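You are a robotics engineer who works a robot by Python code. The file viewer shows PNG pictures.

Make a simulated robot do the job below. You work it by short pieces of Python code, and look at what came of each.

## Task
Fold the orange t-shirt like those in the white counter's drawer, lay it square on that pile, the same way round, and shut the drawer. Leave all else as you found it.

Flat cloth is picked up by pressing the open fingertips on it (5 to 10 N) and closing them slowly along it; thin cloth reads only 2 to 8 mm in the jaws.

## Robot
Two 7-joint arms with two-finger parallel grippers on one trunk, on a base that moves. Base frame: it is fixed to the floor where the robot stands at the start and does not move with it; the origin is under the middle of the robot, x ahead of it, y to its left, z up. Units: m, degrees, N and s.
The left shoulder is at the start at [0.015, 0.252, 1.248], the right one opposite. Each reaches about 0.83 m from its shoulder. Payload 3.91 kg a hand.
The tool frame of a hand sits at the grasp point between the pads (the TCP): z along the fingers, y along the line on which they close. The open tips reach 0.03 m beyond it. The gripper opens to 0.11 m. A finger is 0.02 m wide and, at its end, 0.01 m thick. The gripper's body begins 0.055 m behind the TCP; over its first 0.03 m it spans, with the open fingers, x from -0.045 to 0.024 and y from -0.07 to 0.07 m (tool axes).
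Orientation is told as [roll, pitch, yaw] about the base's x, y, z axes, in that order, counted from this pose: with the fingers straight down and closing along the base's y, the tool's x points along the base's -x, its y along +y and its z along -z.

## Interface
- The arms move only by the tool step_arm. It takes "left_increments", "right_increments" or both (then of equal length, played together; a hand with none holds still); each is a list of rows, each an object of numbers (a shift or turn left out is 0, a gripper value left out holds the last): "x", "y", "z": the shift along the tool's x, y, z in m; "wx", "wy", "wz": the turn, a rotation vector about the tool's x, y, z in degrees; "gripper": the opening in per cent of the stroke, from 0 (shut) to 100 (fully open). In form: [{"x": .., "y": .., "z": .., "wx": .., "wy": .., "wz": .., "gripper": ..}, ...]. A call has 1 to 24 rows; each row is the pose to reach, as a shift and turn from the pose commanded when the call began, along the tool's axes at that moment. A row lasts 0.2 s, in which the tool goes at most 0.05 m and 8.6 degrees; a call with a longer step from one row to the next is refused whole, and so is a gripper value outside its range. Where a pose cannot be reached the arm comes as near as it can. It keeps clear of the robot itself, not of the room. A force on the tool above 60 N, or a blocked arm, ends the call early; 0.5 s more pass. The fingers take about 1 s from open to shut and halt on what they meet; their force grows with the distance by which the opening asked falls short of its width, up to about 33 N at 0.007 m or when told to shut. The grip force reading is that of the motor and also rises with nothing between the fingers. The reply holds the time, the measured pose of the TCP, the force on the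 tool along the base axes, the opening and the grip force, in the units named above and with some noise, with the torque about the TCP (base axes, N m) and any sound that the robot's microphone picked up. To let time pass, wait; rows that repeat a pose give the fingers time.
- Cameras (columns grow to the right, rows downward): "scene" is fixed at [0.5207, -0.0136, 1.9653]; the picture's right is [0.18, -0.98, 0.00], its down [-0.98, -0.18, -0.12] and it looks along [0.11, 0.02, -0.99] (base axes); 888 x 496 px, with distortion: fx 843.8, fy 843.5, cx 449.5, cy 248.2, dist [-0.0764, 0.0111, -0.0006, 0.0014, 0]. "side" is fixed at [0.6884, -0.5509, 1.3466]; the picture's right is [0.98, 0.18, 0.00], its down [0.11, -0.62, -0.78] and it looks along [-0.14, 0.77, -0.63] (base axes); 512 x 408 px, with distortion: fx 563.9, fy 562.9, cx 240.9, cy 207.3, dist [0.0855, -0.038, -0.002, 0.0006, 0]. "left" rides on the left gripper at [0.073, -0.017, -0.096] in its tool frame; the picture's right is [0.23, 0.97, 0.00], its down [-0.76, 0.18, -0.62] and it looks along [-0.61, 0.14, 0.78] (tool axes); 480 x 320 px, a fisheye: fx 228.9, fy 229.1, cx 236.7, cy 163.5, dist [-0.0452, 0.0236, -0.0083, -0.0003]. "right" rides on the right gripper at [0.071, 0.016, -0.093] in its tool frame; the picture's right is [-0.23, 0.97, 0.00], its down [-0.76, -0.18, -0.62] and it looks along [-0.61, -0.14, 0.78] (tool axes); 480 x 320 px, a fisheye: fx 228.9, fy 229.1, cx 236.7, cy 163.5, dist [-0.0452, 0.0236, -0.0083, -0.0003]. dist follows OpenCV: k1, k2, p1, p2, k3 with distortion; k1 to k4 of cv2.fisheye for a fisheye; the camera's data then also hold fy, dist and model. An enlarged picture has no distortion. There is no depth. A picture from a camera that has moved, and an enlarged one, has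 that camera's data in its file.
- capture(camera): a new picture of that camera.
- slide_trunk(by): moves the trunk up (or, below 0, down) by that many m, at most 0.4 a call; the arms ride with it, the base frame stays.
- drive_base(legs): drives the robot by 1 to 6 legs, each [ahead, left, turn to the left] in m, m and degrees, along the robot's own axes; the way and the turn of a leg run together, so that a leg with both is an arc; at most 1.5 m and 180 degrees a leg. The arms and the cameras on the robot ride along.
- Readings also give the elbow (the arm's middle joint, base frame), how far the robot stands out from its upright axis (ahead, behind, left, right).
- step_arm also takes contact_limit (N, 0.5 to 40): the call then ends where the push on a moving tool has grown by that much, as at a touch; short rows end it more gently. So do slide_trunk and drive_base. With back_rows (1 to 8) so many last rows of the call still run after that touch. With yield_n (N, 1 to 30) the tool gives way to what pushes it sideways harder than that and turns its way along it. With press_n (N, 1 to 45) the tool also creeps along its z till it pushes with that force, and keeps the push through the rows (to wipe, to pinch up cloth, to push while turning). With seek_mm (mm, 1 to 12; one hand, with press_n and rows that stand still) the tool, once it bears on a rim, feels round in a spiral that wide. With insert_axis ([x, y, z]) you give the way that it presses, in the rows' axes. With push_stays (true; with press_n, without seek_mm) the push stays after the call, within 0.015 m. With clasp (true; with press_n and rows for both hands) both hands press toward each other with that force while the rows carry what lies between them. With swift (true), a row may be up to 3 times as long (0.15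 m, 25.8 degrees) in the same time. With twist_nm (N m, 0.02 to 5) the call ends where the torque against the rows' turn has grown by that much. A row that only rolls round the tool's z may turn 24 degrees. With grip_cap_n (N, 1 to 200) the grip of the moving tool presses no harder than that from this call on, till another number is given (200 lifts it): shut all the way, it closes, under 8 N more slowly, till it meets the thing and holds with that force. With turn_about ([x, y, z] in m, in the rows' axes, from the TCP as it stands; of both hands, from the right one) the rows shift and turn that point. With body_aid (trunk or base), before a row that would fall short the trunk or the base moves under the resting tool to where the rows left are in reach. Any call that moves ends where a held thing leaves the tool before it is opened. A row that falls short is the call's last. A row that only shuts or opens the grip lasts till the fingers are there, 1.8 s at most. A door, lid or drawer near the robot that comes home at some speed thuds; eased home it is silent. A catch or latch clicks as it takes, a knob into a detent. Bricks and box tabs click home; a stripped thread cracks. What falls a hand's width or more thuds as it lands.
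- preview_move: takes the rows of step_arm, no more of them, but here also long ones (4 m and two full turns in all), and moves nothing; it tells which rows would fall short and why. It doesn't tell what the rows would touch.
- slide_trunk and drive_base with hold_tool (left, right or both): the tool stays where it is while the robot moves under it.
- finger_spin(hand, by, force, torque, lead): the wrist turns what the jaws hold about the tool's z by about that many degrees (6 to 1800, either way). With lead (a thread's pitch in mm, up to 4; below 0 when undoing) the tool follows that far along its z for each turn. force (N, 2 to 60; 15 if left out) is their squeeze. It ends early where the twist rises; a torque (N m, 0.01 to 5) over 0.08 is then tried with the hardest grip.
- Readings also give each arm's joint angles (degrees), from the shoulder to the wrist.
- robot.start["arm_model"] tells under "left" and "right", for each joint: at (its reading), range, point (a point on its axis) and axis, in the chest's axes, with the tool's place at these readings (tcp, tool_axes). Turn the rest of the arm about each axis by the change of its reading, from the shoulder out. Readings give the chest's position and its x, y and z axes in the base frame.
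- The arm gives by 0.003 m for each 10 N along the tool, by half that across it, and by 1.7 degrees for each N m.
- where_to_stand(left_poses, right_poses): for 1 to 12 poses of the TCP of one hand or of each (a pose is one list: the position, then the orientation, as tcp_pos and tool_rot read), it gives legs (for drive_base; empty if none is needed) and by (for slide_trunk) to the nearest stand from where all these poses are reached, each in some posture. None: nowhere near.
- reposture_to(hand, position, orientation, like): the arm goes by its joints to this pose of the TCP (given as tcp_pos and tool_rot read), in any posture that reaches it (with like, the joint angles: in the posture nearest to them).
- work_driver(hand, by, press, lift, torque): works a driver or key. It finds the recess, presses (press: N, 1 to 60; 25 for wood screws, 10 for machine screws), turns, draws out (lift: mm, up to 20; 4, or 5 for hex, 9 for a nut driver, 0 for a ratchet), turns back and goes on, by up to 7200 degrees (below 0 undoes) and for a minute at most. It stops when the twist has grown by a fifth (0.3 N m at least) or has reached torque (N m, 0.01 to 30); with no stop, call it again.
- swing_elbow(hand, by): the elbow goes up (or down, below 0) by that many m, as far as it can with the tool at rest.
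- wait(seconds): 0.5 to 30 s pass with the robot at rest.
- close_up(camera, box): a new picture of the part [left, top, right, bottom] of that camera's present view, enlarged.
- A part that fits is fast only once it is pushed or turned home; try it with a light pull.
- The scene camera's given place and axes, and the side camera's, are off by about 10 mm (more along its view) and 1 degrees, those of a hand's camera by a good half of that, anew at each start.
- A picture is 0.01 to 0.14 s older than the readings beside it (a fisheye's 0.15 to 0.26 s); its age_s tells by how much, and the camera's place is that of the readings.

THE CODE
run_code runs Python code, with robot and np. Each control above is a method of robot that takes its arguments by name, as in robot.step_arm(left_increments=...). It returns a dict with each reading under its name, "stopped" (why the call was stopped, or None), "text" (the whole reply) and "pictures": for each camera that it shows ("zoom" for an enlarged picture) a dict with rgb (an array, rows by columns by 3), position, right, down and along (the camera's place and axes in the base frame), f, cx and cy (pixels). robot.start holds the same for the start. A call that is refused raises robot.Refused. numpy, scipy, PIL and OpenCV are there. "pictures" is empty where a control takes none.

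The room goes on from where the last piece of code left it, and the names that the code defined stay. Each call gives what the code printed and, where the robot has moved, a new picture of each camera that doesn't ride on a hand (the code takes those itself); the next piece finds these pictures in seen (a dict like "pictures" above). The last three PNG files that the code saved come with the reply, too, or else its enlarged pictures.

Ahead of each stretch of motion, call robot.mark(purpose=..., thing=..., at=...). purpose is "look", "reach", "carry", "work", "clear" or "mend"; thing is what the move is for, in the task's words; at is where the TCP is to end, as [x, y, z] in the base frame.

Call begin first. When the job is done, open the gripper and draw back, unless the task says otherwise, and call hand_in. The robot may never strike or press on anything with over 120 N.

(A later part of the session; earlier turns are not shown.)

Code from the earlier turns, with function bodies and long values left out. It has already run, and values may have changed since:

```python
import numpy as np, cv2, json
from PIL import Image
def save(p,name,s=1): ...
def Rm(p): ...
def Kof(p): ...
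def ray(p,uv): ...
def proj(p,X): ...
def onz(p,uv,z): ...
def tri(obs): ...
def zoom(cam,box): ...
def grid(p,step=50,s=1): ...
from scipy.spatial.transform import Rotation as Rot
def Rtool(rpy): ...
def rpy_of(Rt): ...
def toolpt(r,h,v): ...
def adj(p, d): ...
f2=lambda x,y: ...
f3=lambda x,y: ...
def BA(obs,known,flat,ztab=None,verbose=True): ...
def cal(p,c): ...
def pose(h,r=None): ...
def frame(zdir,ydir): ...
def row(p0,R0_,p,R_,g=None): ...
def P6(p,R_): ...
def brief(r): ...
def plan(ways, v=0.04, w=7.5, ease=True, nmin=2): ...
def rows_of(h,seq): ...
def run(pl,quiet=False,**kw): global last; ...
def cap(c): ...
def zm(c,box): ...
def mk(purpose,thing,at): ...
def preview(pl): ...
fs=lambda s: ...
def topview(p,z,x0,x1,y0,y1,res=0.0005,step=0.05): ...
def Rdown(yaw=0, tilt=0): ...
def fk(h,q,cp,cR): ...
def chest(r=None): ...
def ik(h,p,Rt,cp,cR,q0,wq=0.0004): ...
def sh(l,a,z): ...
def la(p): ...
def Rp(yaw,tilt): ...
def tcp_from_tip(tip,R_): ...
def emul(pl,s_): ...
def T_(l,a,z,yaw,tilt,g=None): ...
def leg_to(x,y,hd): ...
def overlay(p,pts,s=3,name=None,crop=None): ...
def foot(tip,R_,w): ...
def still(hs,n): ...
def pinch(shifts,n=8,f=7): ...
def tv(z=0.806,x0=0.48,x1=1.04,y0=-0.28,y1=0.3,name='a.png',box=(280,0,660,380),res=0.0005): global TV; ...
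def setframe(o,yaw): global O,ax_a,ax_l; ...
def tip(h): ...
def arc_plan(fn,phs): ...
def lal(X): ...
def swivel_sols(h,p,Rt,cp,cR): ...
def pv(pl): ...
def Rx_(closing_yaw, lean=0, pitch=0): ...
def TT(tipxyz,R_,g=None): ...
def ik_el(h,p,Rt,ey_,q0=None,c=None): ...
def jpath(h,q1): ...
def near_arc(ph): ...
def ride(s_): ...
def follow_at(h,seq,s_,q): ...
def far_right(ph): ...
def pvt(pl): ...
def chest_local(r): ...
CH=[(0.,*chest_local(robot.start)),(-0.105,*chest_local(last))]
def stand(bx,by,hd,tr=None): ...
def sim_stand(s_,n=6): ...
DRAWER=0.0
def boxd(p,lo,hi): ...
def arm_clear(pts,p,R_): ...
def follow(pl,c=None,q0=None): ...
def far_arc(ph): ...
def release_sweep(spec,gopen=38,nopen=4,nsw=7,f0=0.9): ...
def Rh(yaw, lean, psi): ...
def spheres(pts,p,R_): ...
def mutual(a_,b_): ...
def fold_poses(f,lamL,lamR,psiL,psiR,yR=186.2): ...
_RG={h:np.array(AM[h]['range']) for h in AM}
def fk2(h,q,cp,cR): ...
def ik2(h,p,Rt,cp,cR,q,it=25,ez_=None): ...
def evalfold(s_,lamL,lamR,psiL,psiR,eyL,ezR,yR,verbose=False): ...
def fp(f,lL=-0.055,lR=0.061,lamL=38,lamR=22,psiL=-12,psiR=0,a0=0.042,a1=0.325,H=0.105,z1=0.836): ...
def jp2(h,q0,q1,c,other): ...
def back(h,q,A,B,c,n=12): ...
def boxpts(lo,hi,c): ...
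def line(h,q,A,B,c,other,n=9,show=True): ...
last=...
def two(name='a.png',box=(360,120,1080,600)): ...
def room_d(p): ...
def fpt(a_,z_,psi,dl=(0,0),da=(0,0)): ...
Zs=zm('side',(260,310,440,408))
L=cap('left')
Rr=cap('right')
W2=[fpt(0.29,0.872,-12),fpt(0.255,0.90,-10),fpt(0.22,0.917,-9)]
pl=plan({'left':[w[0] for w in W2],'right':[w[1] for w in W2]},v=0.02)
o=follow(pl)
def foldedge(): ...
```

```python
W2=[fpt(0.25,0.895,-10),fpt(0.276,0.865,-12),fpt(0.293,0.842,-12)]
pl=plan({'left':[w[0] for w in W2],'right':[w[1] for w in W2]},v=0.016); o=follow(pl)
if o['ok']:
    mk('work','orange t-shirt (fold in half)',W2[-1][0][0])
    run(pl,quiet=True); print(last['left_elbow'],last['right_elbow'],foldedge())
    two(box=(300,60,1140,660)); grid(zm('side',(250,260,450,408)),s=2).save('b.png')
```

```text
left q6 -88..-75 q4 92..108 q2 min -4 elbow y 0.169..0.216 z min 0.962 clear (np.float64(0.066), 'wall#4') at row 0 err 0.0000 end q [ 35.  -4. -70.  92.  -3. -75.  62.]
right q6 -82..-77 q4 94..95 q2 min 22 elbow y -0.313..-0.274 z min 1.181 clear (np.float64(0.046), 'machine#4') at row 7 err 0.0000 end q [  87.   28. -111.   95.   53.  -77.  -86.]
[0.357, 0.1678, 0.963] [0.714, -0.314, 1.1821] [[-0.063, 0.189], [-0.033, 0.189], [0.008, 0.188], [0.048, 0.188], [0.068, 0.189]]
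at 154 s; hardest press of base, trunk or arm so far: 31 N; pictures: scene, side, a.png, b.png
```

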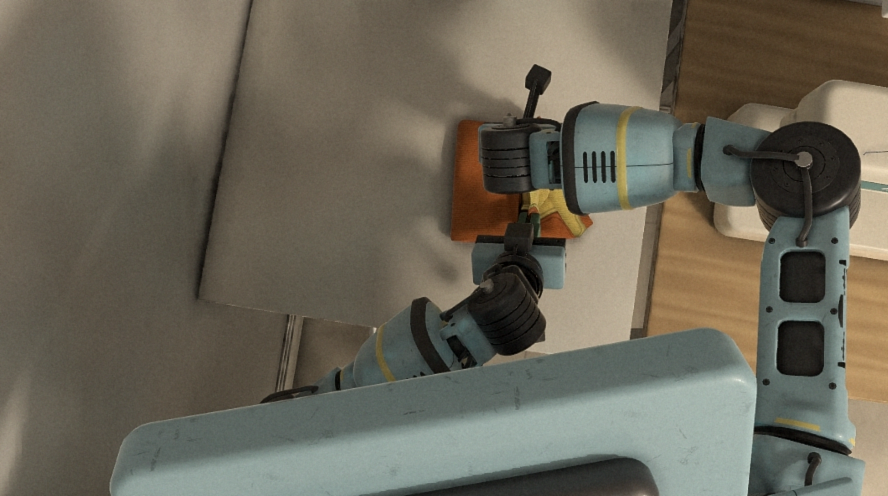

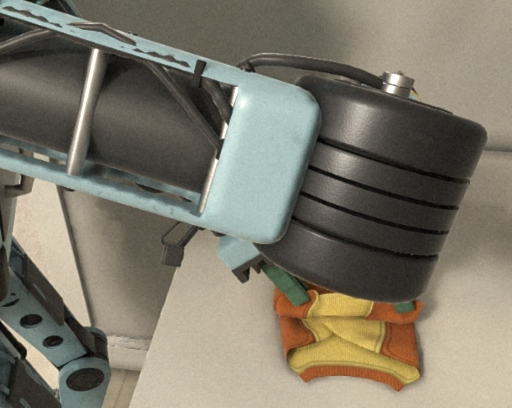

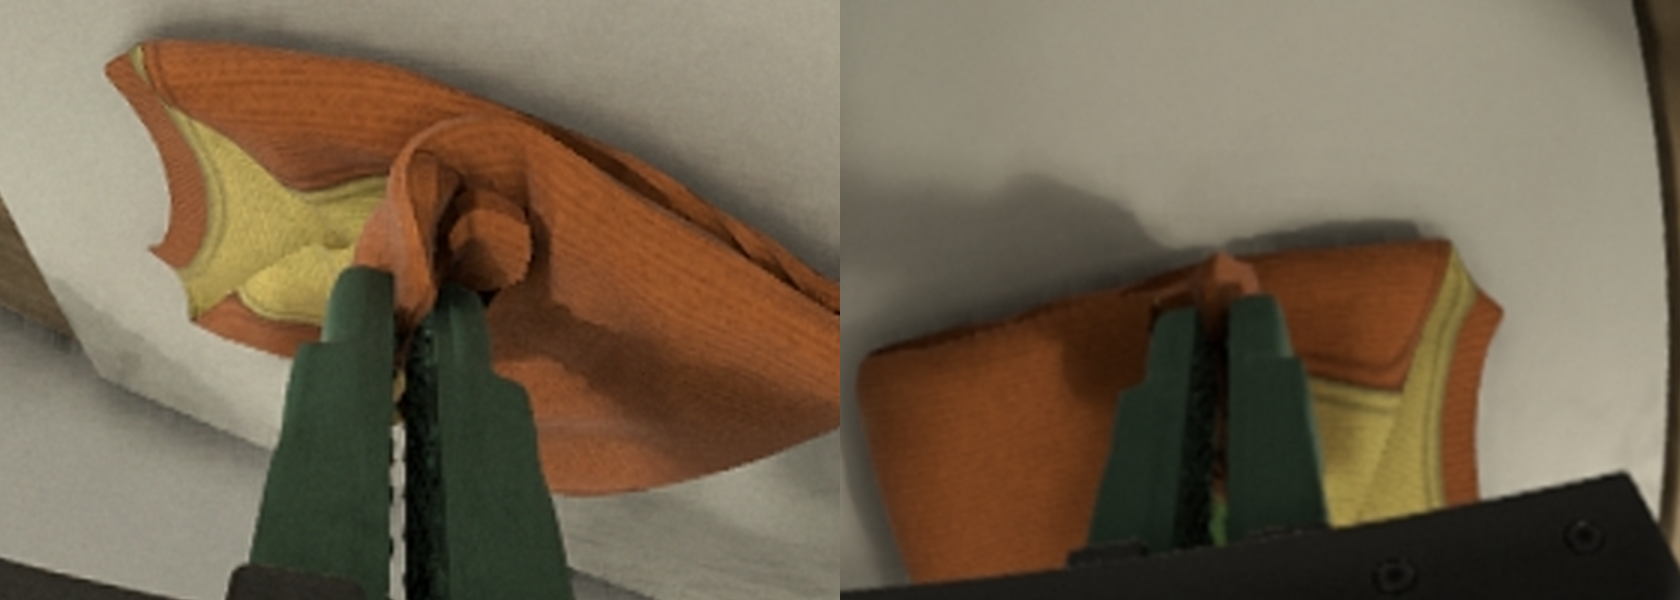

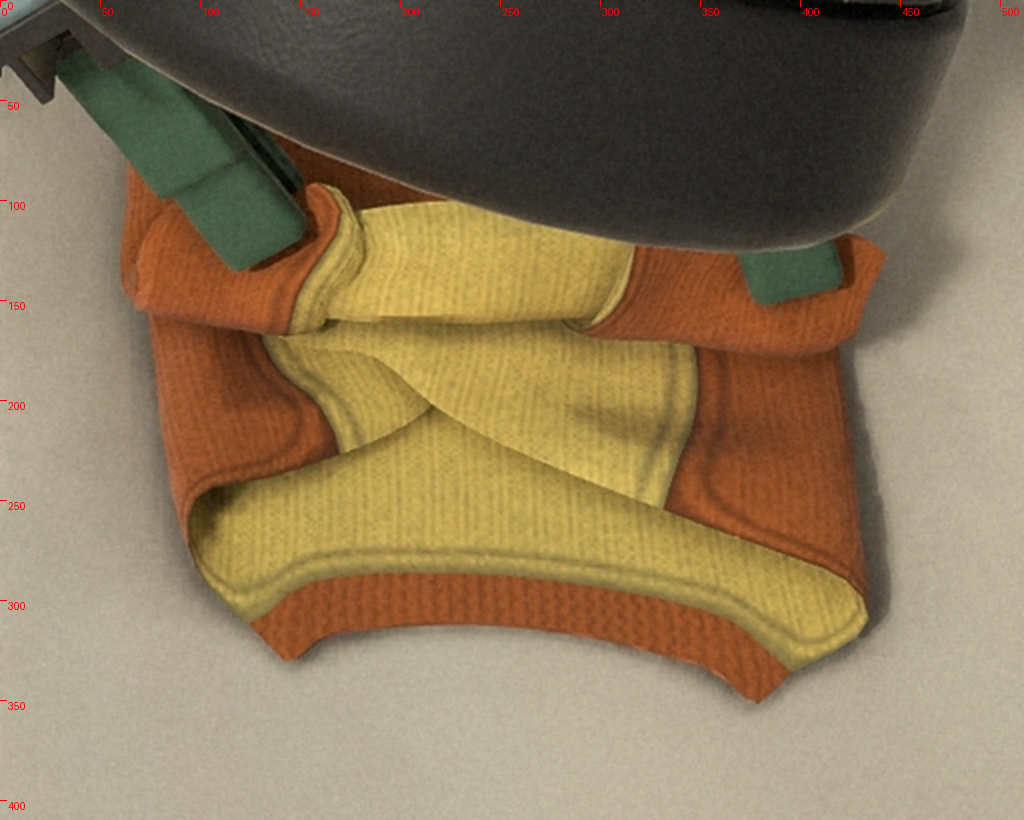

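```python
rs=release_sweep({'left':(-1,0.05,0.842,0.04,6),'right':(1,0.05,0.839,0.04,6)},gopen=38,nopen=5,nsw=6)
o=follow(rs); print(o['ok'],pv(rs))
if o['ok']:
    mk('clear','orange t-shirt (let go of the hem)',rs['left'][4][0])
    run({h:s[:5]+[s[4]] for h,s in rs.items()},quiet=True); print(last['left_grip_width'],last['right_grip_width'],foldedge())
    two(box=(300,60,1140,660)); grid(zm('side',(250,260,450,408)),s=2).save('b.png')
```

```text
left q6 -79..-71 q4 84..93 q2 min -17 elbow y 0.105..0.169 z min 0.961 clear (np.float64(0.075), 'counter#10') at row 0 err 0.0000 end q [ 36. -17. -71.  86.  -5. -79.  64.]
right q6 -80..-77 q4 94..107 q2 min 28 elbow y -0.385..-0.310 z min 1.183 clear (np.float64(0.046), 'machine#5') at row 10 err 0.0000 end q [  93.   41. -114.  107.   54.  -79.  -90.]
True ok
0.0418 0.0425 [[-0.063, 0.188], [-0.032, 0.188], [0.008, 0.187], [0.048, 0.188], [0.068, 0.188]]
at 155 s; hardest press of base, trunk or arm so far: 31 N; pictures: scene, side, a.png, b.png
```

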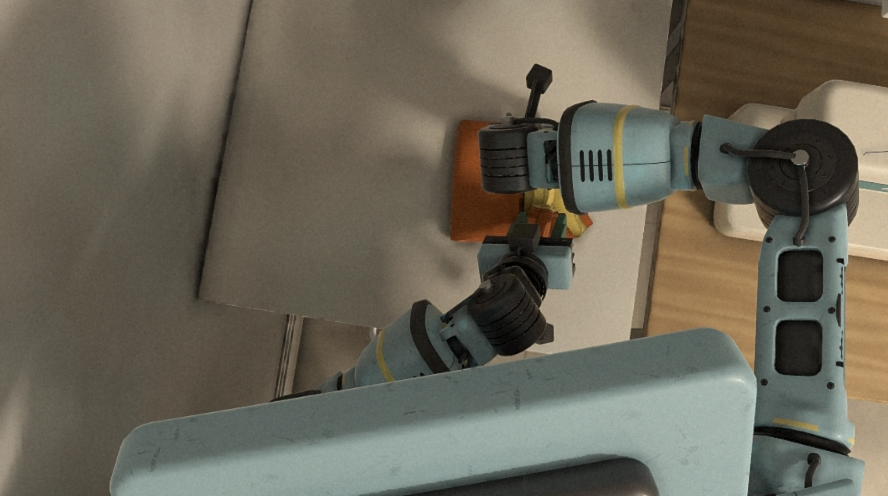

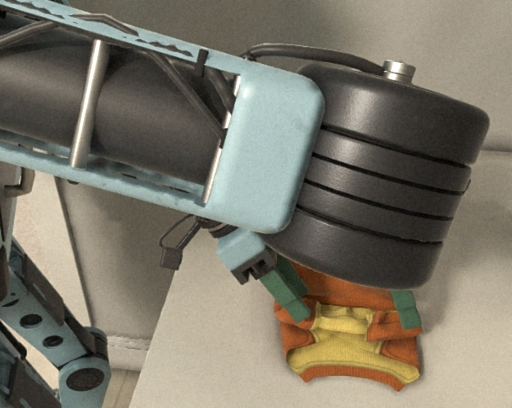

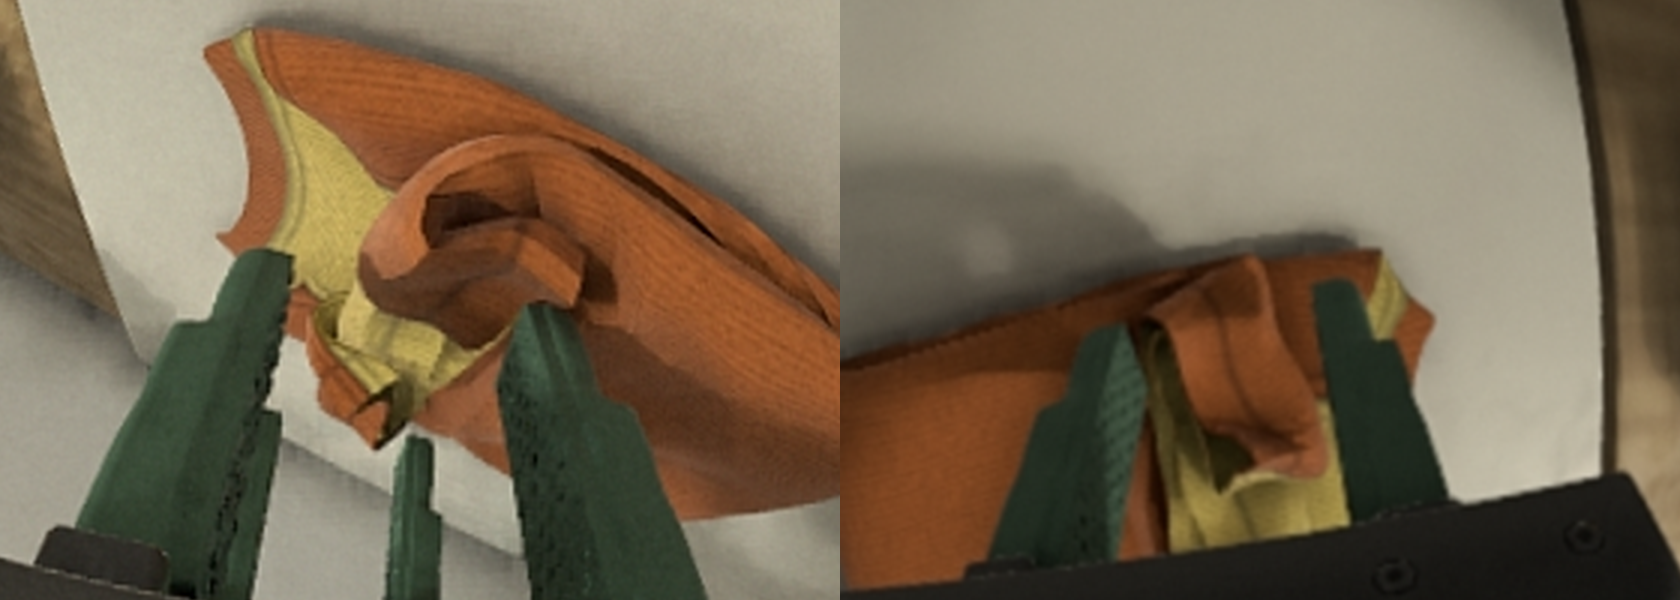

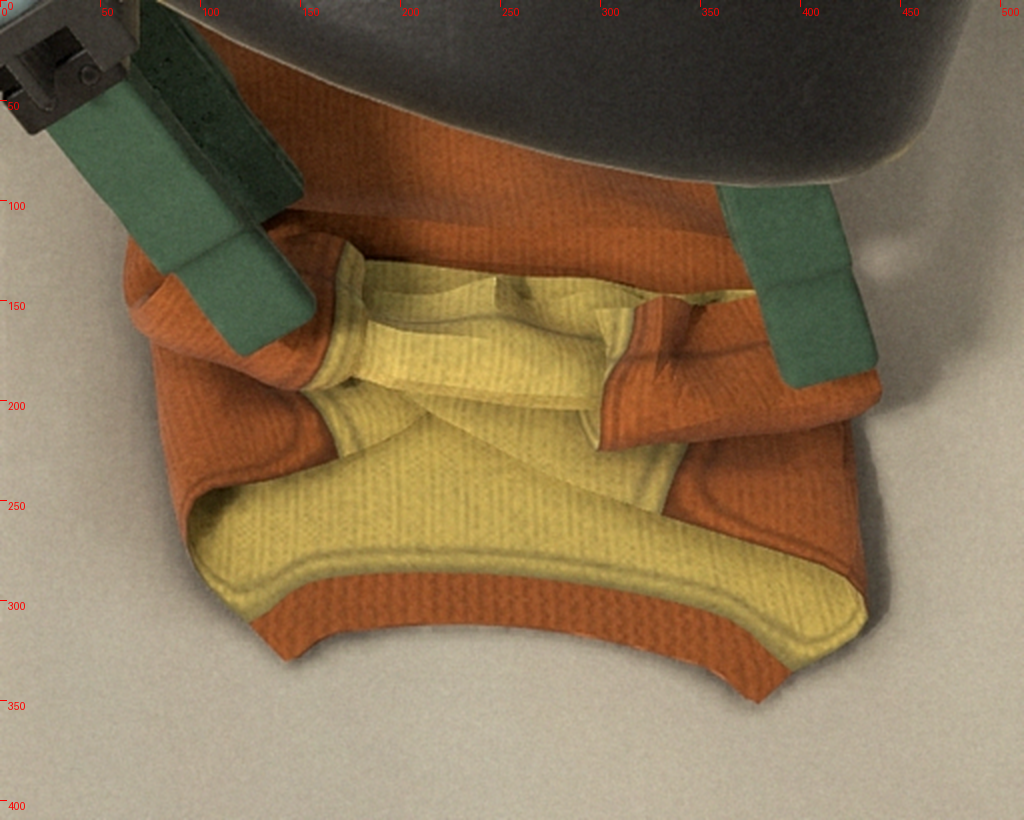

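```python
L=cap('left'); Rr=cap('right'); Zs=zm('side',(250,260,450,408))
for nm,ob in (('R flap end',[(Rr,(228,183)),(Zs,(318,150))]),('L flap end',[(L,(255,135)),(Zs,(172,120))]),('R fold inner',[(Rr,(262,178)),(Zs,(300,224))]),('R fold outer',[(Rr,(237,106)),(Zs,(440,200))])):
    X,r=tri(ob); print(nm,lal(X),X[2],r)
for h,sg in (('left',-1),('right',1)):
    R_=pose(h)[1]; o0=tip(h)-sg*R_[:,1]*(last[h+'_grip_width']/2); 
    print(h,[(lal(o0+s*0.01*R_[:,0]-sg*t*R_[:,1]),(o0+s*0.01*R_[:,0]-sg*t*R_[:,1])[2].round(4)) for s in (-1,1) for t in (0,0.01)])
Zl=zm('left',(190,50,330,170)); grid(Zl,s=2).save('a.png'); Zr=zm('right',(170,90,290,200)); grid(Zr,s=2).save('b.png')
tv(z=0.83,x0=0.62,x1=0.86,y0=-0.2,y1=-0.04,name='c.png',box=(490,100,620,260),res=0.0002)
```

```text
R flap end [[0.028, 0.303]] 0.8361 [0.0013 0.0013]
L flap end [[-0.038, 0.296]] 0.8418 [0.0005 0.0005]
R fold inner [[0.019, 0.334]] 0.8211 [0.0012 0.0012]
R fold outer [[0.082, 0.323]] 0.8286 [0.0002 0.0002]
left [([[-0.045, 0.288]], np.float64(0.849)), ([[-0.045, 0.279]], np.float64(0.846)), ([[-0.06, 0.292]], np.float64(0.8372)), ([[-0.06, 0.283]], np.float64(0.8343))]
right [([[0.056, 0.29]], np.float64(0.8366)), ([[0.056, 0.28]], np.float64(0.8337)), ([[0.075, 0.288]], np.float64(0.8438)), ([[0.075, 0.278]], np.float64(0.8409))]
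at 155 s; hardest press of base, trunk or arm so far: 31 N; pictures: a.png, b.png, c.png
```

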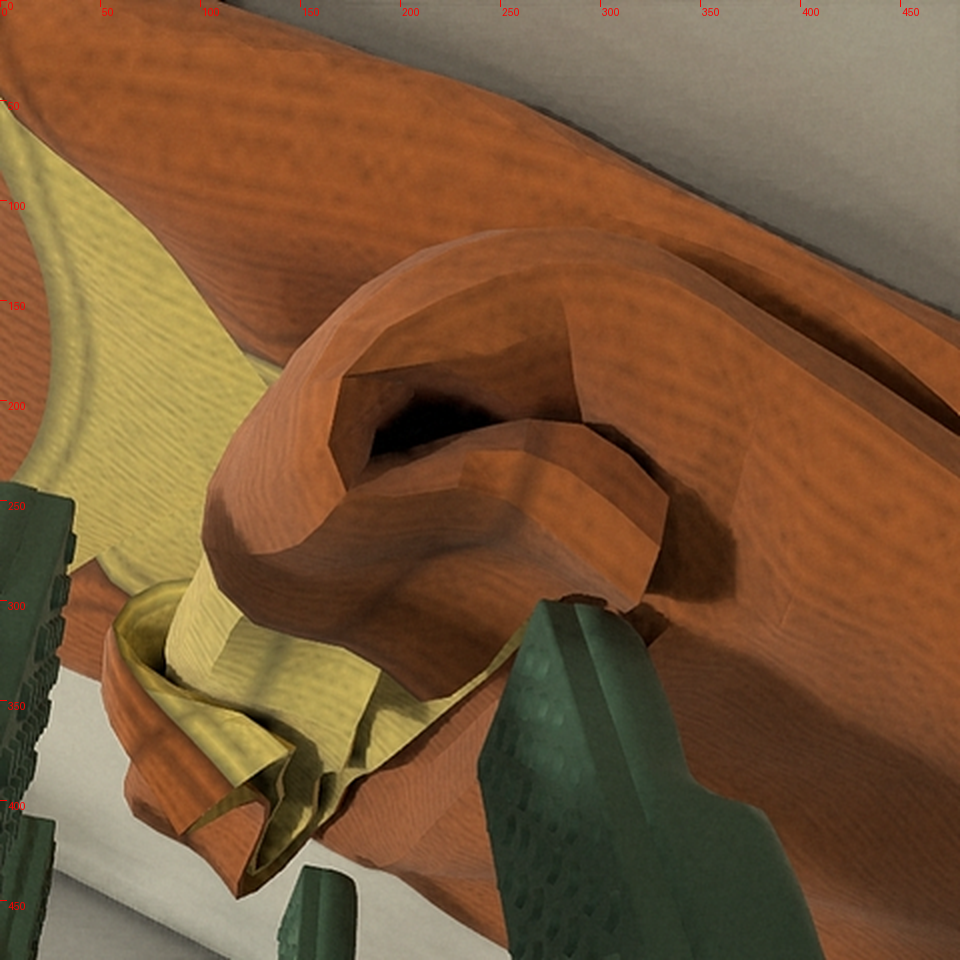

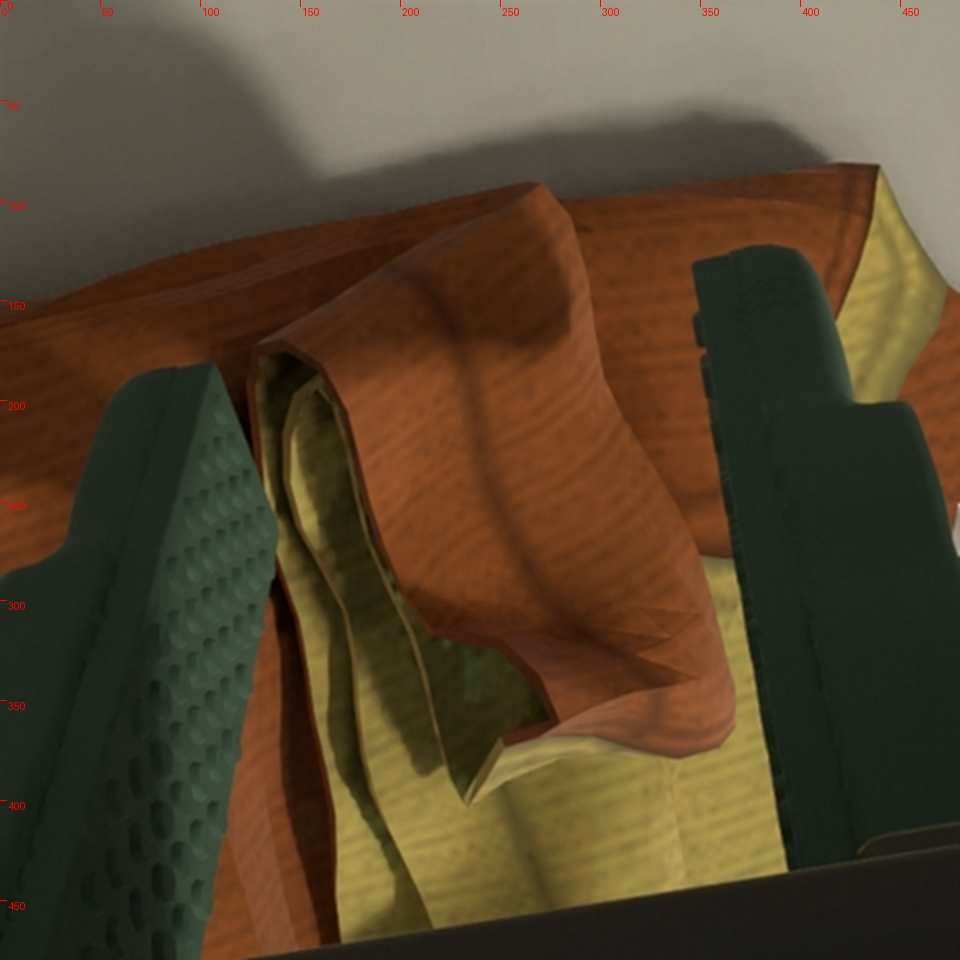

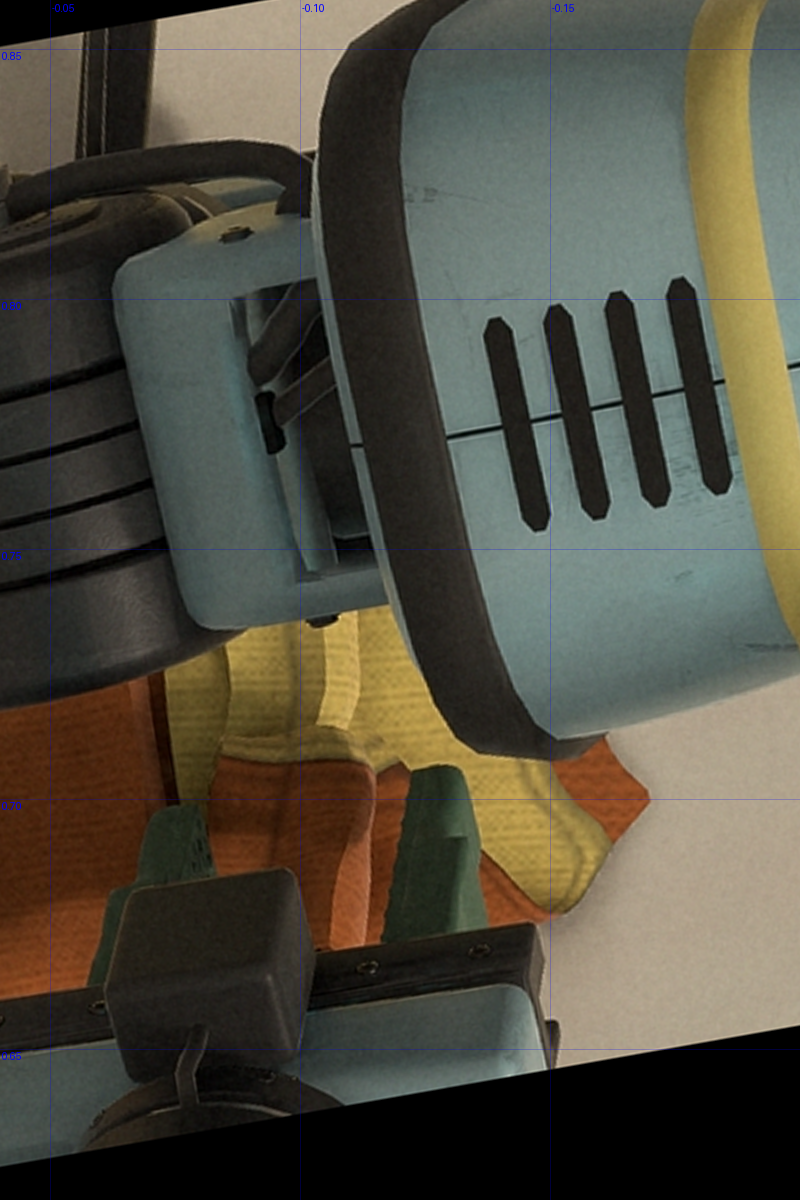

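```python
def stroke_pose(h,l_,a_,zlow,psi,g,lean=None):
    sg=-1 if h=='left' else 1; R_=Rh(6.2,lean or 38,psi) if h=='left' else Rh(186.2,lean or 22,psi)
    # the trailing finger's inner lowest corner at (l_,a_,zlow)
    cx=-0.01*R_[:,0]*np.sign(R_[2,0]); t_=sh(l_,a_,zlow)-cx+sg*R_[:,1]*(g*0.0011/2)
    return TT(t_,R_,g)
SL=[(-0.061,0.276,0.838,-16,50),(-0.061,0.274,0.830,-15,52),(-0.061,0.30,0.830,-15,52),(-0.061,0.34,0.834,-16,45),(-0.061,0.375,0.836,-18,35),(-0.061,0.385,0.87,-18,30)]
SR=[(0.054,0.286,0.833,-16,48),(0.054,0.284,0.828,-15,50),(0.054,0.305,0.828,-15,50),(0.054,0.342,0.831,-16,45),(0.054,0.378,0.833,-18,35),(0.054,0.388,0.868,-18,30)]
WS={'left':[stroke_pose('left',*x) for x in SL],'right':[stroke_pose('right',*x) for x in SR]}
pl=plan(WS,v=0.012); o=follow(pl); print(o['ok'],len(pl['left']),pv(pl)); print(o['left'][::3,:10].round(2)); print(o['right'][::3,:10].round(2))
```

```text
left q6 -74..-69 q4 79..93 q2 min -19 elbow y 0.089..0.168 z min 0.960 clear (np.float64(0.072), 'counter#10') at row 2 err 0.0000 end q [ 35. -19. -71.  81.  -6. -74.  67.]
right q6 -80..-77 q4 95..108 q2 min 28 elbow y -0.398..-0.312 z min 1.183 clear (np.float64(0.034), 'machine#5') at row 9 err 0.0000 end q [  93.   43. -116.  108.   52.  -80.  -91.]
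True 14 left hand would fall short: row 11, 12, 13, 14 (row 11: the arm would meet the robot's body; short by 0.007 m and 0.0 degrees; no clear posture reaches the last pose from
[[ 33.39  -4.49 -68.53  93.48  -2.14 -72.51  63.09   0.35   0.17   0.96]
 [ 33.52  -7.59 -70.06  89.28  -4.24 -72.61  63.83   0.36   0.15   0.96]
 [ 33.53 -12.46 -71.11  84.3   -5.87 -71.77  65.47   0.36   0.12   0.97]
 [ 33.31 -16.97 -71.81  78.94  -7.14 -69.39  67.46   0.37   0.1    0.98]
 [ 34.32 -18.98 -71.19  80.82  -6.53 -73.15  66.77   0.38   0.09   0.98]]
[[  88.03   28.   -113.27   95.14   53.98  -79.92  -87.25    0.71   -0.31    1.19]
 [  87.57   31.27 -113.86   97.28   52.21  -77.65  -86.8     0.71   -0.33    1.18]
 [  88.4    35.69 -115.12  100.49   51.05  -77.24  -87.62    0.71   -0.36    1.19]
 [  89.23   39.81 -116.76  102.95   49.83  -77.3   -88.96    0.71   -0.38    1.2 ]
 [  92.58   42.82 -116.27  106.96   51.68  -79.6   -90.48    0.71   -0.4     1.21]]
at 155 s; hardest press of base, trunk or arm so far: 31 N; pictures: scene, side
```

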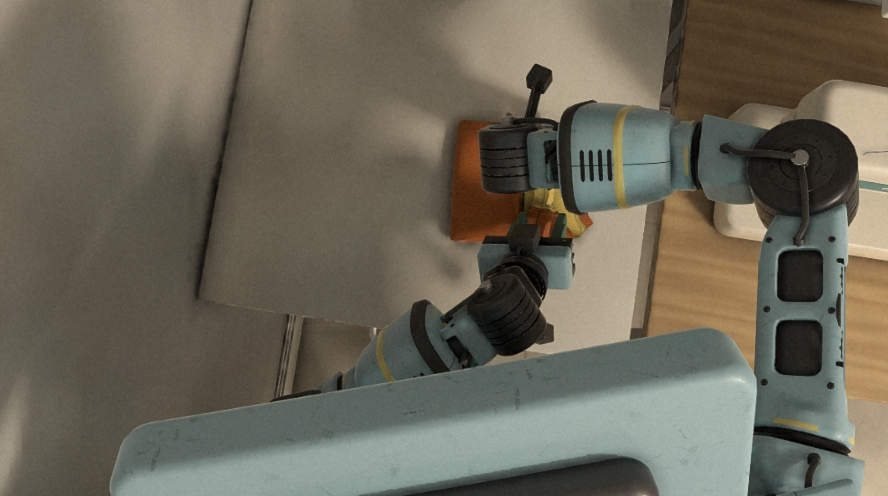

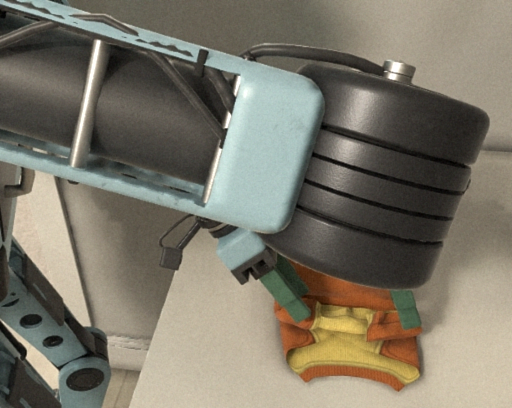

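```python
SL=[(-0.061,0.276,0.838,-16,50),(-0.061,0.274,0.830,-15,52),(-0.061,0.30,0.830,-16,52),(-0.059,0.34,0.835,-24,45),(-0.057,0.373,0.838,-32,30),(-0.057,0.378,0.872,-34,25)]
SR=[(0.054,0.286,0.833,-16,48),(0.054,0.284,0.828,-15,50),(0.054,0.305,0.828,-16,50),(0.055,0.342,0.832,-21,45),(0.056,0.377,0.835,-26,30),(0.056,0.382,0.870,-26,25)]
WS={'left':[stroke_pose('left',*x) for x in SL],'right':[stroke_pose('right',*x) for x in SR]}
pl=plan(WS,v=0.012,w=4); o=follow(pl); t=pv(pl); print(o['ok'],len(pl['left']),t)
c=chest(); m=min(mutual(spheres(fk('left',o['left'][i,:7],*c)[2],*pl['left'][i][:2]),spheres(fk('right',o['right'][i,:7],*c)[2],*pl['right'][i][:2]))[0] for i in range(len(o['left']))); print(m)
if o['ok'] and t=='ok' and m>0.02:
    mk('work','orange t-shirt (smooth the hem out)',pl['left'][-1][0])
    run(pl); print(foldedge())
    two(box=(0,0,1440,960)); Image.open('a.png').resize((1920,640)).save('a.png'); grid(zm('side',(250,260,450,408)),s=2).save('b.png')
```

```text
left q6 -73..-58 q4 84..94 q2 min -11 elbow y 0.125..0.168 z min 0.960 clear (np.float64(0.069), 'counter#11') at row 8 err 0.0000 end q [ 31. -11. -66.  89.   0. -61.  69.]
right q6 -87..-78 q4 95..103 q2 min 28 elbow y -0.359..-0.312 z min 1.182 clear (np.float64(0.045), 'machine#5') at row 8 err 0.0000 end q [  93.   36. -117.  103.   55.  -87.  -91.]
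True 13 ok
0.036533052392614965
t=158.1 stopped=None
 left: p=[0.6851, -0.1651, 0.9043] rot=[-40.1, -30.7, 29.4] F=[0.3, 0.0, -0.1] w=0.0284 gf=0.1 q=[38.6, -8.9, -73.4, 88.8, 3.9, -61.1, 77.4] el=[0.3809, 0.1509, 0.9769]
 right: p=[0.8071, -0.1601, 0.9051] rot=[28.0, 19.5, -163.8] F=[-0.4, -0.1, 0.2] w=0.0284 gf=0.1 q=[93.2, 36.4, -116.8, 103.1, 54.6, -87.5, -91.6] el=[0.7148, -0.3591, 1.213]
 base=[0.2855, -0.0756, 22.7] out=[0.51, 0.28, 0.32, 0.5] chest=[0.273, -0.0802, 1.2573] trunk=[-0.507, 0.007]
 left joints allow a turn about the tool's z of: [160.0, 0.0] | right joints allow a turn about the tool's z of: [300.0, -90.0] | hardest press of base, trunk or arm so far: 31 N | stops so far: 3
[[-0.063, 0.189], [-0.033, 0.188], [0.008, 0.187], [0.048, 0.188], [0.068, 0.188]]
at 158 s; hardest press of base, trunk or arm so far: 31 N; pictures: scene, side, a.png, b.png
```

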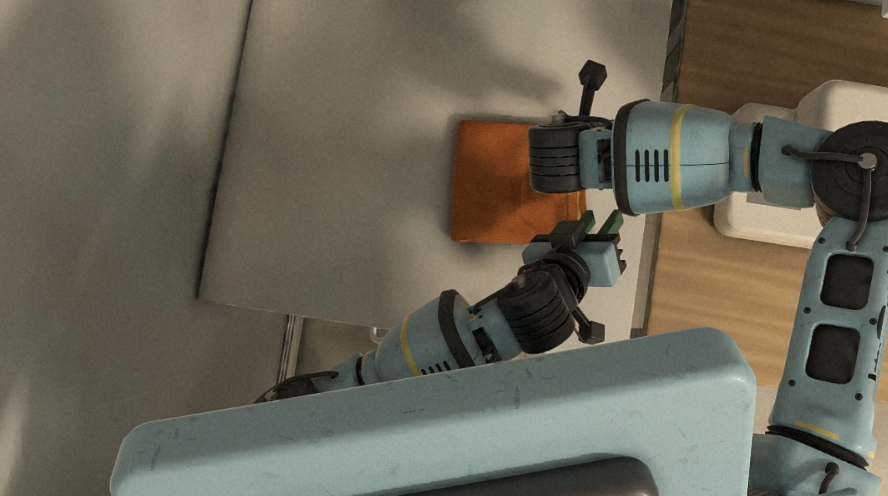

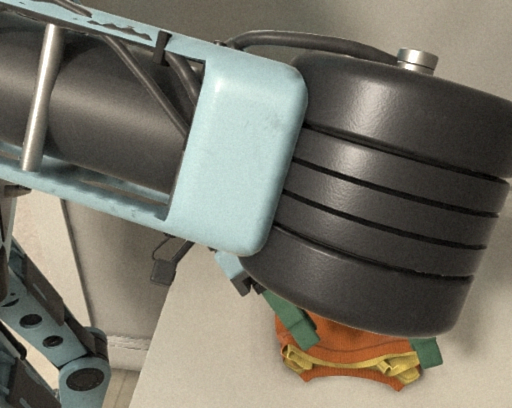

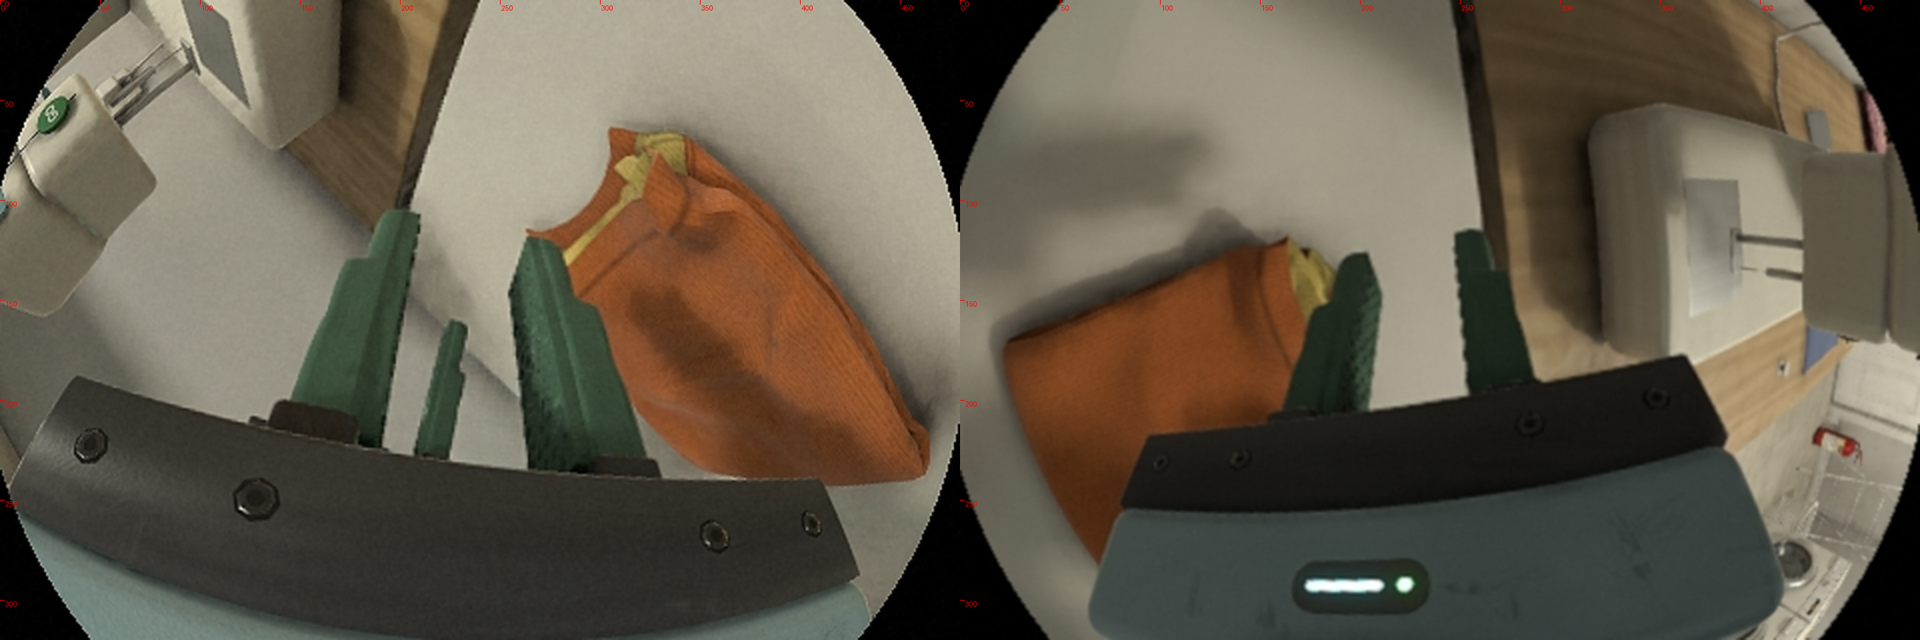

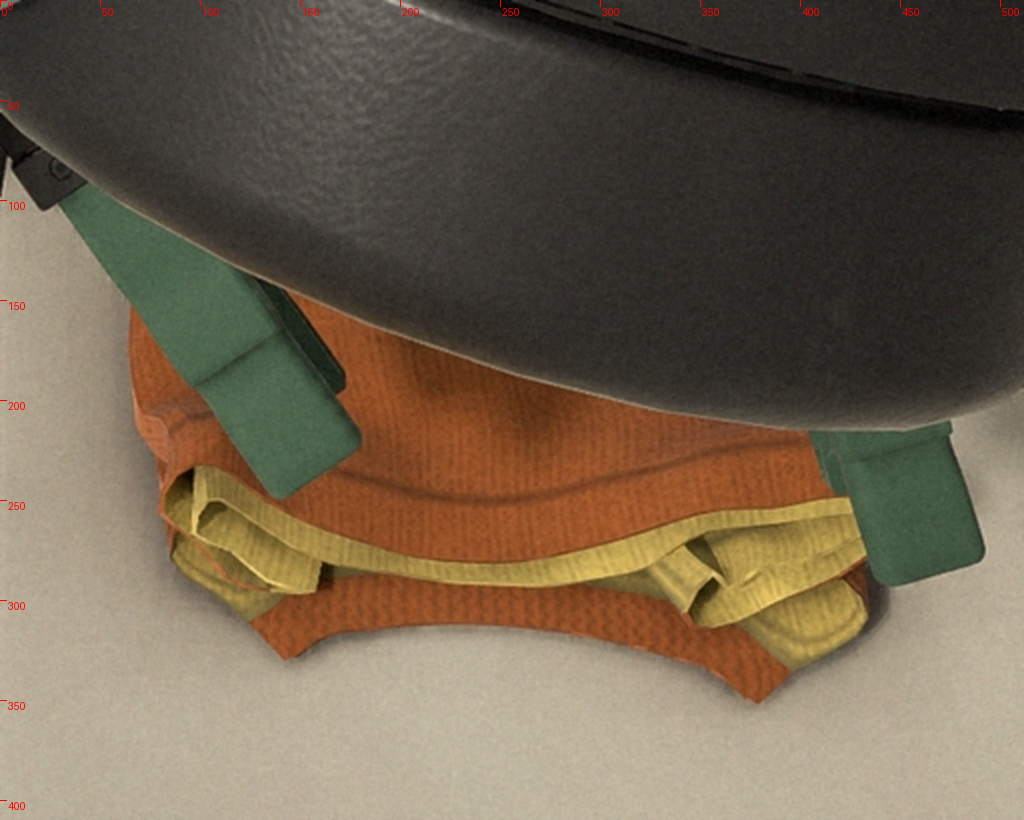

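```python
print([(round(c[0],3),np.round(c[1],3).tolist(),round(c[2],1)) for c in CH])
def Rc_(h,pitch,lean,yaw=2.0):
    # closing axis in the x-z plane, cameras outward; lean>0: fingers point to +y; pitch>0: fingers point to +x
    R_=Rp(-90 if h=='left' else 90,0)
    return Rot.from_euler('z',yaw,degrees=True).as_matrix()@Rot.from_euler('y',-pitch,degrees=True).as_matrix()@Rot.from_euler('x',lean,degrees=True).as_matrix()@R_
print(Rc_('left',60,10).round(2),Rc_('right',0,25).round(2))
def torso_clear(sp,c):
    cp,cR=c; m=9
    for i,(p,r) in enumerate(sp):
        if i<3: continue
        d=cR.T@(p-cp); m=min(m,boxd(d,[-0.06,-0.10,-0.6],[0.06,0.10,0.1])-0.065-r)
    return m
c=chest(); p,R_,pts=fk('left',np.array(last['left_joint angles']),*c); print('torso now',torso_clear(spheres(pts,p,R_),c))
p,R_,pts=fk('left',np.array([32.8,-7.1,-67.3,93.6,-5.0,-77.6,58.6]),*c); print(torso_clear(spheres(pts,p,R_),c))
p,R_,pts=fk('left',np.array([19.8,-3.5,-39.6,115.2,-6.7,-89.8,24.1]),*c); print(torso_clear(spheres(pts,p,R_),c))
```

```text
[(0.007, [-0.015, 0.003, 1.257], np.float64(8.9)), (0.0, [-0.005, -0.004, 1.252], np.float64(10.5)), (-0.035, [0.019, -0.0, 1.216], np.float64(18.1)), (-0.105, [0.045, -0.0, 1.141], np.float64(27.2))]
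[[-0.18  0.5   0.85]
 [ 0.98  0.02  0.2 ]
 [ 0.09  0.87 -0.49]] [[ 0.03 -1.   -0.01]
 [-0.91 -0.03  0.42]
 [-0.42  0.   -0.91]]
torso now 0.03630701414670892
0.026236887638819484
0.014579108668575091
at 158 s; hardest press of base, trunk or arm so far: 31 N; pictures: none, as the robot has not moved
```

```python
def keyposes(D,p0,p4,p7,lnL,lnR,yc=0.165,half=0.055,y0=None):
    xf=0.795-D; xc=0.606-D; y0=y0 or yc
    K=[(0.50,0.812,p0,y0),(0.50,0.90,p0-8,y0),(0.48,0.985,(p0+p4)/2,y0),(0.37,0.94,(p0+3*p4)/4,(y0+yc)/2),(xc-0.025,0.865,p4,yc),(xc+0.04,0.83,p4-2,yc),(xc+0.115,0.775,(p4+p7)/2,yc),(xf-0.03,0.72,p7,yc),(xf+0.01,0.725,p7,yc)]
    return [(TT((x,y+half,z),Rc_('left',p,lnL),0),TT((x,y-half,z),Rc_('right',p,lnR),0)) for x,z,p,y in K]
def evalcarry(D,s_,p0,p4,p7,lnL,lnR,eyL,eyR,verbose=False,y0=None):
    global DRAWER; DRAWER=D
    c=stand(*s_); KP=keyposes(D,p0,p4,p7,lnL,lnR,y0=y0); A,B=KP[0]
    qL=ik2('left',A[0],A[1],*c,[30,0,0,90,0,-40,-85],60,(1,eyL))[0]; qR=ik2('right',B[0],B[1],*c,[40,0,-30,80,0,-40,-85],60,(1,eyR))[0]; q0=(qL,qR); o=[]
    for k in range(len(KP)):
        if k:
            for h,j in (('left',0),('right',1)):
                m=(KP[k][j][0]+KP[k-1][j][0])/2; q=ik2(h,m,KP[k][j][1],*c,qL if j==0 else qR,4)[0]
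                if j==0: qL=q
                else: qR=q
        A,B=KP[k]; qL,e1,p1=ik2('left',A[0],A[1],*c,qL); qR,e2,p2=ik2('right',B[0],B[1],*c,qR)
        lim=min(np.minimum(q-_RG[h][:,0],_RG[h][:,1]-q).min() for h,q in (('left',qL),('right',qR)))
        s1,s2=spheres(p1,A[0],A[1]),spheres(p2,B[0],B[1])
        o.append([qL[1],qL[3],qL[5],e1*1e3,qR[1],qR[3],qR[5],e2*1e3,lim,mutual(s1,s2)[0]*1e3,arm_clear(p1,A[0],A[1])[0]*1e3,arm_clear(p2,B[0],B[1])[0]*1e3,torso_clear(s1,c)*1e3,torso_clear(s2,c)*1e3])
    o=np.array(o); DRAWER=0
    if verbose: print(o.round(0).astype(int)); print(np.round(q0))
    return min(o[:,8].min()*4,(min(o[:,1].min(),o[:,5].min())-20)*2,o[:,9].min(),o[:,10].min(),o[:,11].min(),o[:,12:].min()-15)-10*max(o[:,3].max(),o[:,7].max(),0.2)+2
print(evalcarry(0.345,(-0.09,-0.02,8,0.0),55,28,18,8,28,0.22,-0.17,True))
print([round(np.degrees(0),1)],robot.start['left_joint angles'],robot.start['right_joint angles'],robot.start['left_tool_rot'],robot.start['right_tool_rot'])
```

```text
[[ -3  78 -44   0 -12  65 -30   0  11  43  38  71  46  24]
 [ -3  90 -68   0 -13  79 -55   0  10  43  38 142  64  34]
 [ -4  99 -90   0 -16  90 -75   0   7  43  38 157  78  40]
 [ -2 118 -99   0 -16 106 -82   0   7  43  38 156  44 -17]
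 [  3 133 -97   0 -13 115 -78   0  10  43  33 123  34 -66]
 [  1 116 -92   0 -13 102 -74   0  10  43  38  90  29 -47]
 [ -2  92 -83   0 -14  80 -65   0   9  42  38  84  40  -6]
 [ -4  67 -74   0 -15  54 -55   0   8  42  38  49  61  32]
 [ -5  55 -70   0 -15  40 -51   0   8  42  24  15  80  60]]
[[ 27.  -3. -15.  78. -21. -44. -68.]
 [ 32. -12. -23.  65.  -0. -30. -74.]]
-80.53843701567483
[np.float64(0.0)] [47.6, -8.4, 3.4, 78.1, -9.4, -114.6, -1.6] [63.6, 36.1, -57.0, 93.6, 60.8, -99.4, 46.4] [-0.2, -0.3, 0.0] [0.0, -0.6, -0.1]
at 158 s; hardest press of base, trunk or arm so far: 31 N; pictures: none, as the robot has not moved
```

```python
import time
rng=np.random.default_rng(0)
lo=np.array([-0.20,-0.12,-10,-0.06,45,10,5,0,20,0.15,-0.36]); hi=np.array([-0.05,0.0,25,0.007,62,40,30,20,45,0.27,-0.15])
def f_(v,D=0.34,verbose=False):
    pen=max(0,v[1]+0.32-0.31)*1000
    return evalcarry(D,tuple(v[:4]),*v[4:],verbose=verbose)-pen
def cem(f,lo,hi,T=80,n=40,mu=None,sd=None):
    t0=time.time(); mu=(lo+hi)/2 if mu is None else mu; sd=(hi-lo)/3 if sd is None else sd; best=(-1e9,None)
    while time.time()-t0<T:
        X=np.clip(mu+sd*rng.standard_normal((n,len(lo))),lo,hi); 
        if best[1] is not None: X[0]=best[1]
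        y=np.array([f(x) for x in X]); i=np.argsort(-y)[:8]; mu=X[i].mean(0); sd=0.6*X[i].std(0)+0.4*sd
        if y[i[0]]>best[0]: best=(y[i[0]],X[i[0]])
    return best
b_=cem(f_,lo,hi,T=70); print(b_[0],b_[1].round(3)); f_(b_[1],verbose=True)
```

```text
34.0 [-0.087 -0.097 24.962 -0.034 48.675 31.481 30.     7.486 23.437  0.185 -0.271]
[[ -5  70 -51   0  11  84 -57   0  18  35  46  81  90 137]
 [ -7  77 -74   0  12  93 -74   0  16  35  46 141 106 155]
 [ -7  87 -89   0  11 102 -89   0  16  35  46 167 114 161]
 [ -1 110 -99   0   8 114 -96   0  16  35  43 115  97 134]
 [  9 129 -98   0   5 118 -97   0  15  35  36  71  80  76]
 [  5 112 -92   0   9 110 -86   0  23  35  41  82  79 110]
 [  0  89 -76   0  12  95 -70   0  23  35  43  71  80 126]
 [ -4  68 -63   0  11  79 -57   0  19  35  44  69  85 128]
 [ -7  54 -59   0  10  73 -54   0  16  35  39  34  95 137]]
[[ 48.  -5. -25.  70.  -4. -51. -80.]
 [ 49.  11. -50.  84.  -7. -57. -22.]]
at 158 s; hardest press of base, trunk or arm so far: 31 N; pictures: none, as the robot has not moved
```

```python
def both(pl,c=None,q0=None,show=False):
    c=c or chest(); o=follow(pl,c,q0); n=len(next(iter(pl.values()))); rec=[]
    for i in range(n):
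        sp={}
        for h in ('left','right'):
            if h in pl: q=o[h][i,:7]
            else: q=np.array(q0[h] if q0 else last[h+'_joint angles'])
            p,R_,pts=fk(h,q,*c); sp[h]=spheres(pts,p,R_)
        rec.append([mutual(sp['left'],sp['right'])[0],torso_clear(sp['left'],c),torso_clear(sp['right'],c)])
    rec=np.array(rec); print('mutual/torsoL/torsoR',rec.min(0).round(3),rec.argmin(0),'rows',n); o['ok']&=rec[:,0].min()>0.02
    if show:
        for h in pl: print(o[h][::max(1,n//6),:10].round(2))
    return o
P0=sh(0,0.29,0); ps0=-35
WL=[TT((0.685,-0.125,0.885),Rh(0,33,-18),40),TT((0.695,-0.085,0.885),Rp(-15,30),65),TT((0.72,-0.075,0.875),Rp(-28,26),85),TT(P0+[0,0,0.85],Rp(ps0,22),85)]
WR=[TT((0.815,-0.205,0.905),Rh(180,16,-22),25),TT((0.77,-0.245,0.93),Rh(160,8,-15),25),TT((0.68,-0.26,0.945),Rh(135,5,-5),28),TT((0.58,-0.25,0.95),Rh(110,10,0),28)]
pl=plan({'left':WL,'right':WR}); o=both(pl,show=True); print(o['ok'],pv(pl))
```

```text
left q6 -82..-65 q4 72..95 q2 min -8 elbow y 0.158..0.217 z min 0.979 clear (np.float64(0.066), 'wall#4') at row 9 err 0.0000 end q [ 61.  -7. -77.  72.  43. -72.  17.]
right q6 -87..-76 q4 104..144 q2 min 38 elbow y -0.550..-0.369 z min 1.216 clear (np.float64(0.025), 'machine#10') at row 9 err 0.0417 end q [ 102.   68. -119.  144.   69.  -76.   -8.]
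mutual/torsoL/torsoR [0.044 0.042 0.15 ] [ 0  0 14] rows 15
[[ 39.74  -8.01 -74.    90.65   5.29 -64.77  75.53   0.38   0.16   0.98]
 [ 44.58  -6.11 -76.06  94.48  10.1  -76.92  68.26   0.4    0.18   0.99]
 [ 49.99  -3.98 -77.24  94.98  17.25 -81.01  57.78   0.42   0.2    1.01]
 [ 54.91  -3.2  -78.4   92.9   23.9  -82.19  46.9    0.44   0.21   1.03]
 [ 57.1   -2.44 -77.49  89.58  30.24 -78.74  38.21   0.44   0.22   1.04]
 [ 59.06  -3.19 -76.98  84.17  36.19 -75.56  29.1    0.45   0.22   1.05]
 [ 60.28  -5.21 -76.96  77.55  40.04 -73.4   22.25   0.46   0.21   1.05]
 [ 60.96  -7.12 -77.06  71.65  42.77 -71.53  16.59   0.46   0.2    1.06]]
[[  93.69   38.   -116.19  103.98   55.58  -87.23  -91.39    0.71   -0.37    1.22]
 [  95.54   44.33 -114.03  107.26   59.59  -86.18  -90.99    0.71   -0.4     1.23]
 [  96.64   51.82 -111.19  111.9    64.39  -85.88  -84.3     0.69   -0.44    1.23]
 [  97.03   59.56 -108.79  119.13   68.43  -85.38  -73.39    0.67   -0.48    1.24]
 [  96.56   66.71 -107.23  128.17   69.69  -83.9   -59.26    0.65   -0.52    1.24]
 [  95.11   72.8  -106.55  138.32   68.23  -81.66  -42.3     0.62   -0.54    1.24]
 [  95.12   73.27 -109.1   144.     66.94  -80.19  -23.63    0.62   -0.55    1.24]
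 [ 101.91   67.67 -119.05  144.     69.45  -76.41   -8.29    0.64   -0.52    1.25]]
False right hand would fall short: row 13, 14, 15 (row 13: joint 4 at its end (1 is at the shoulder); short by 0.027 m and 7.0 degrees; the last pose is in reach with the trunk
at 158 s; hardest press of base, trunk or arm so far: 31 N; pictures: scene, side
```

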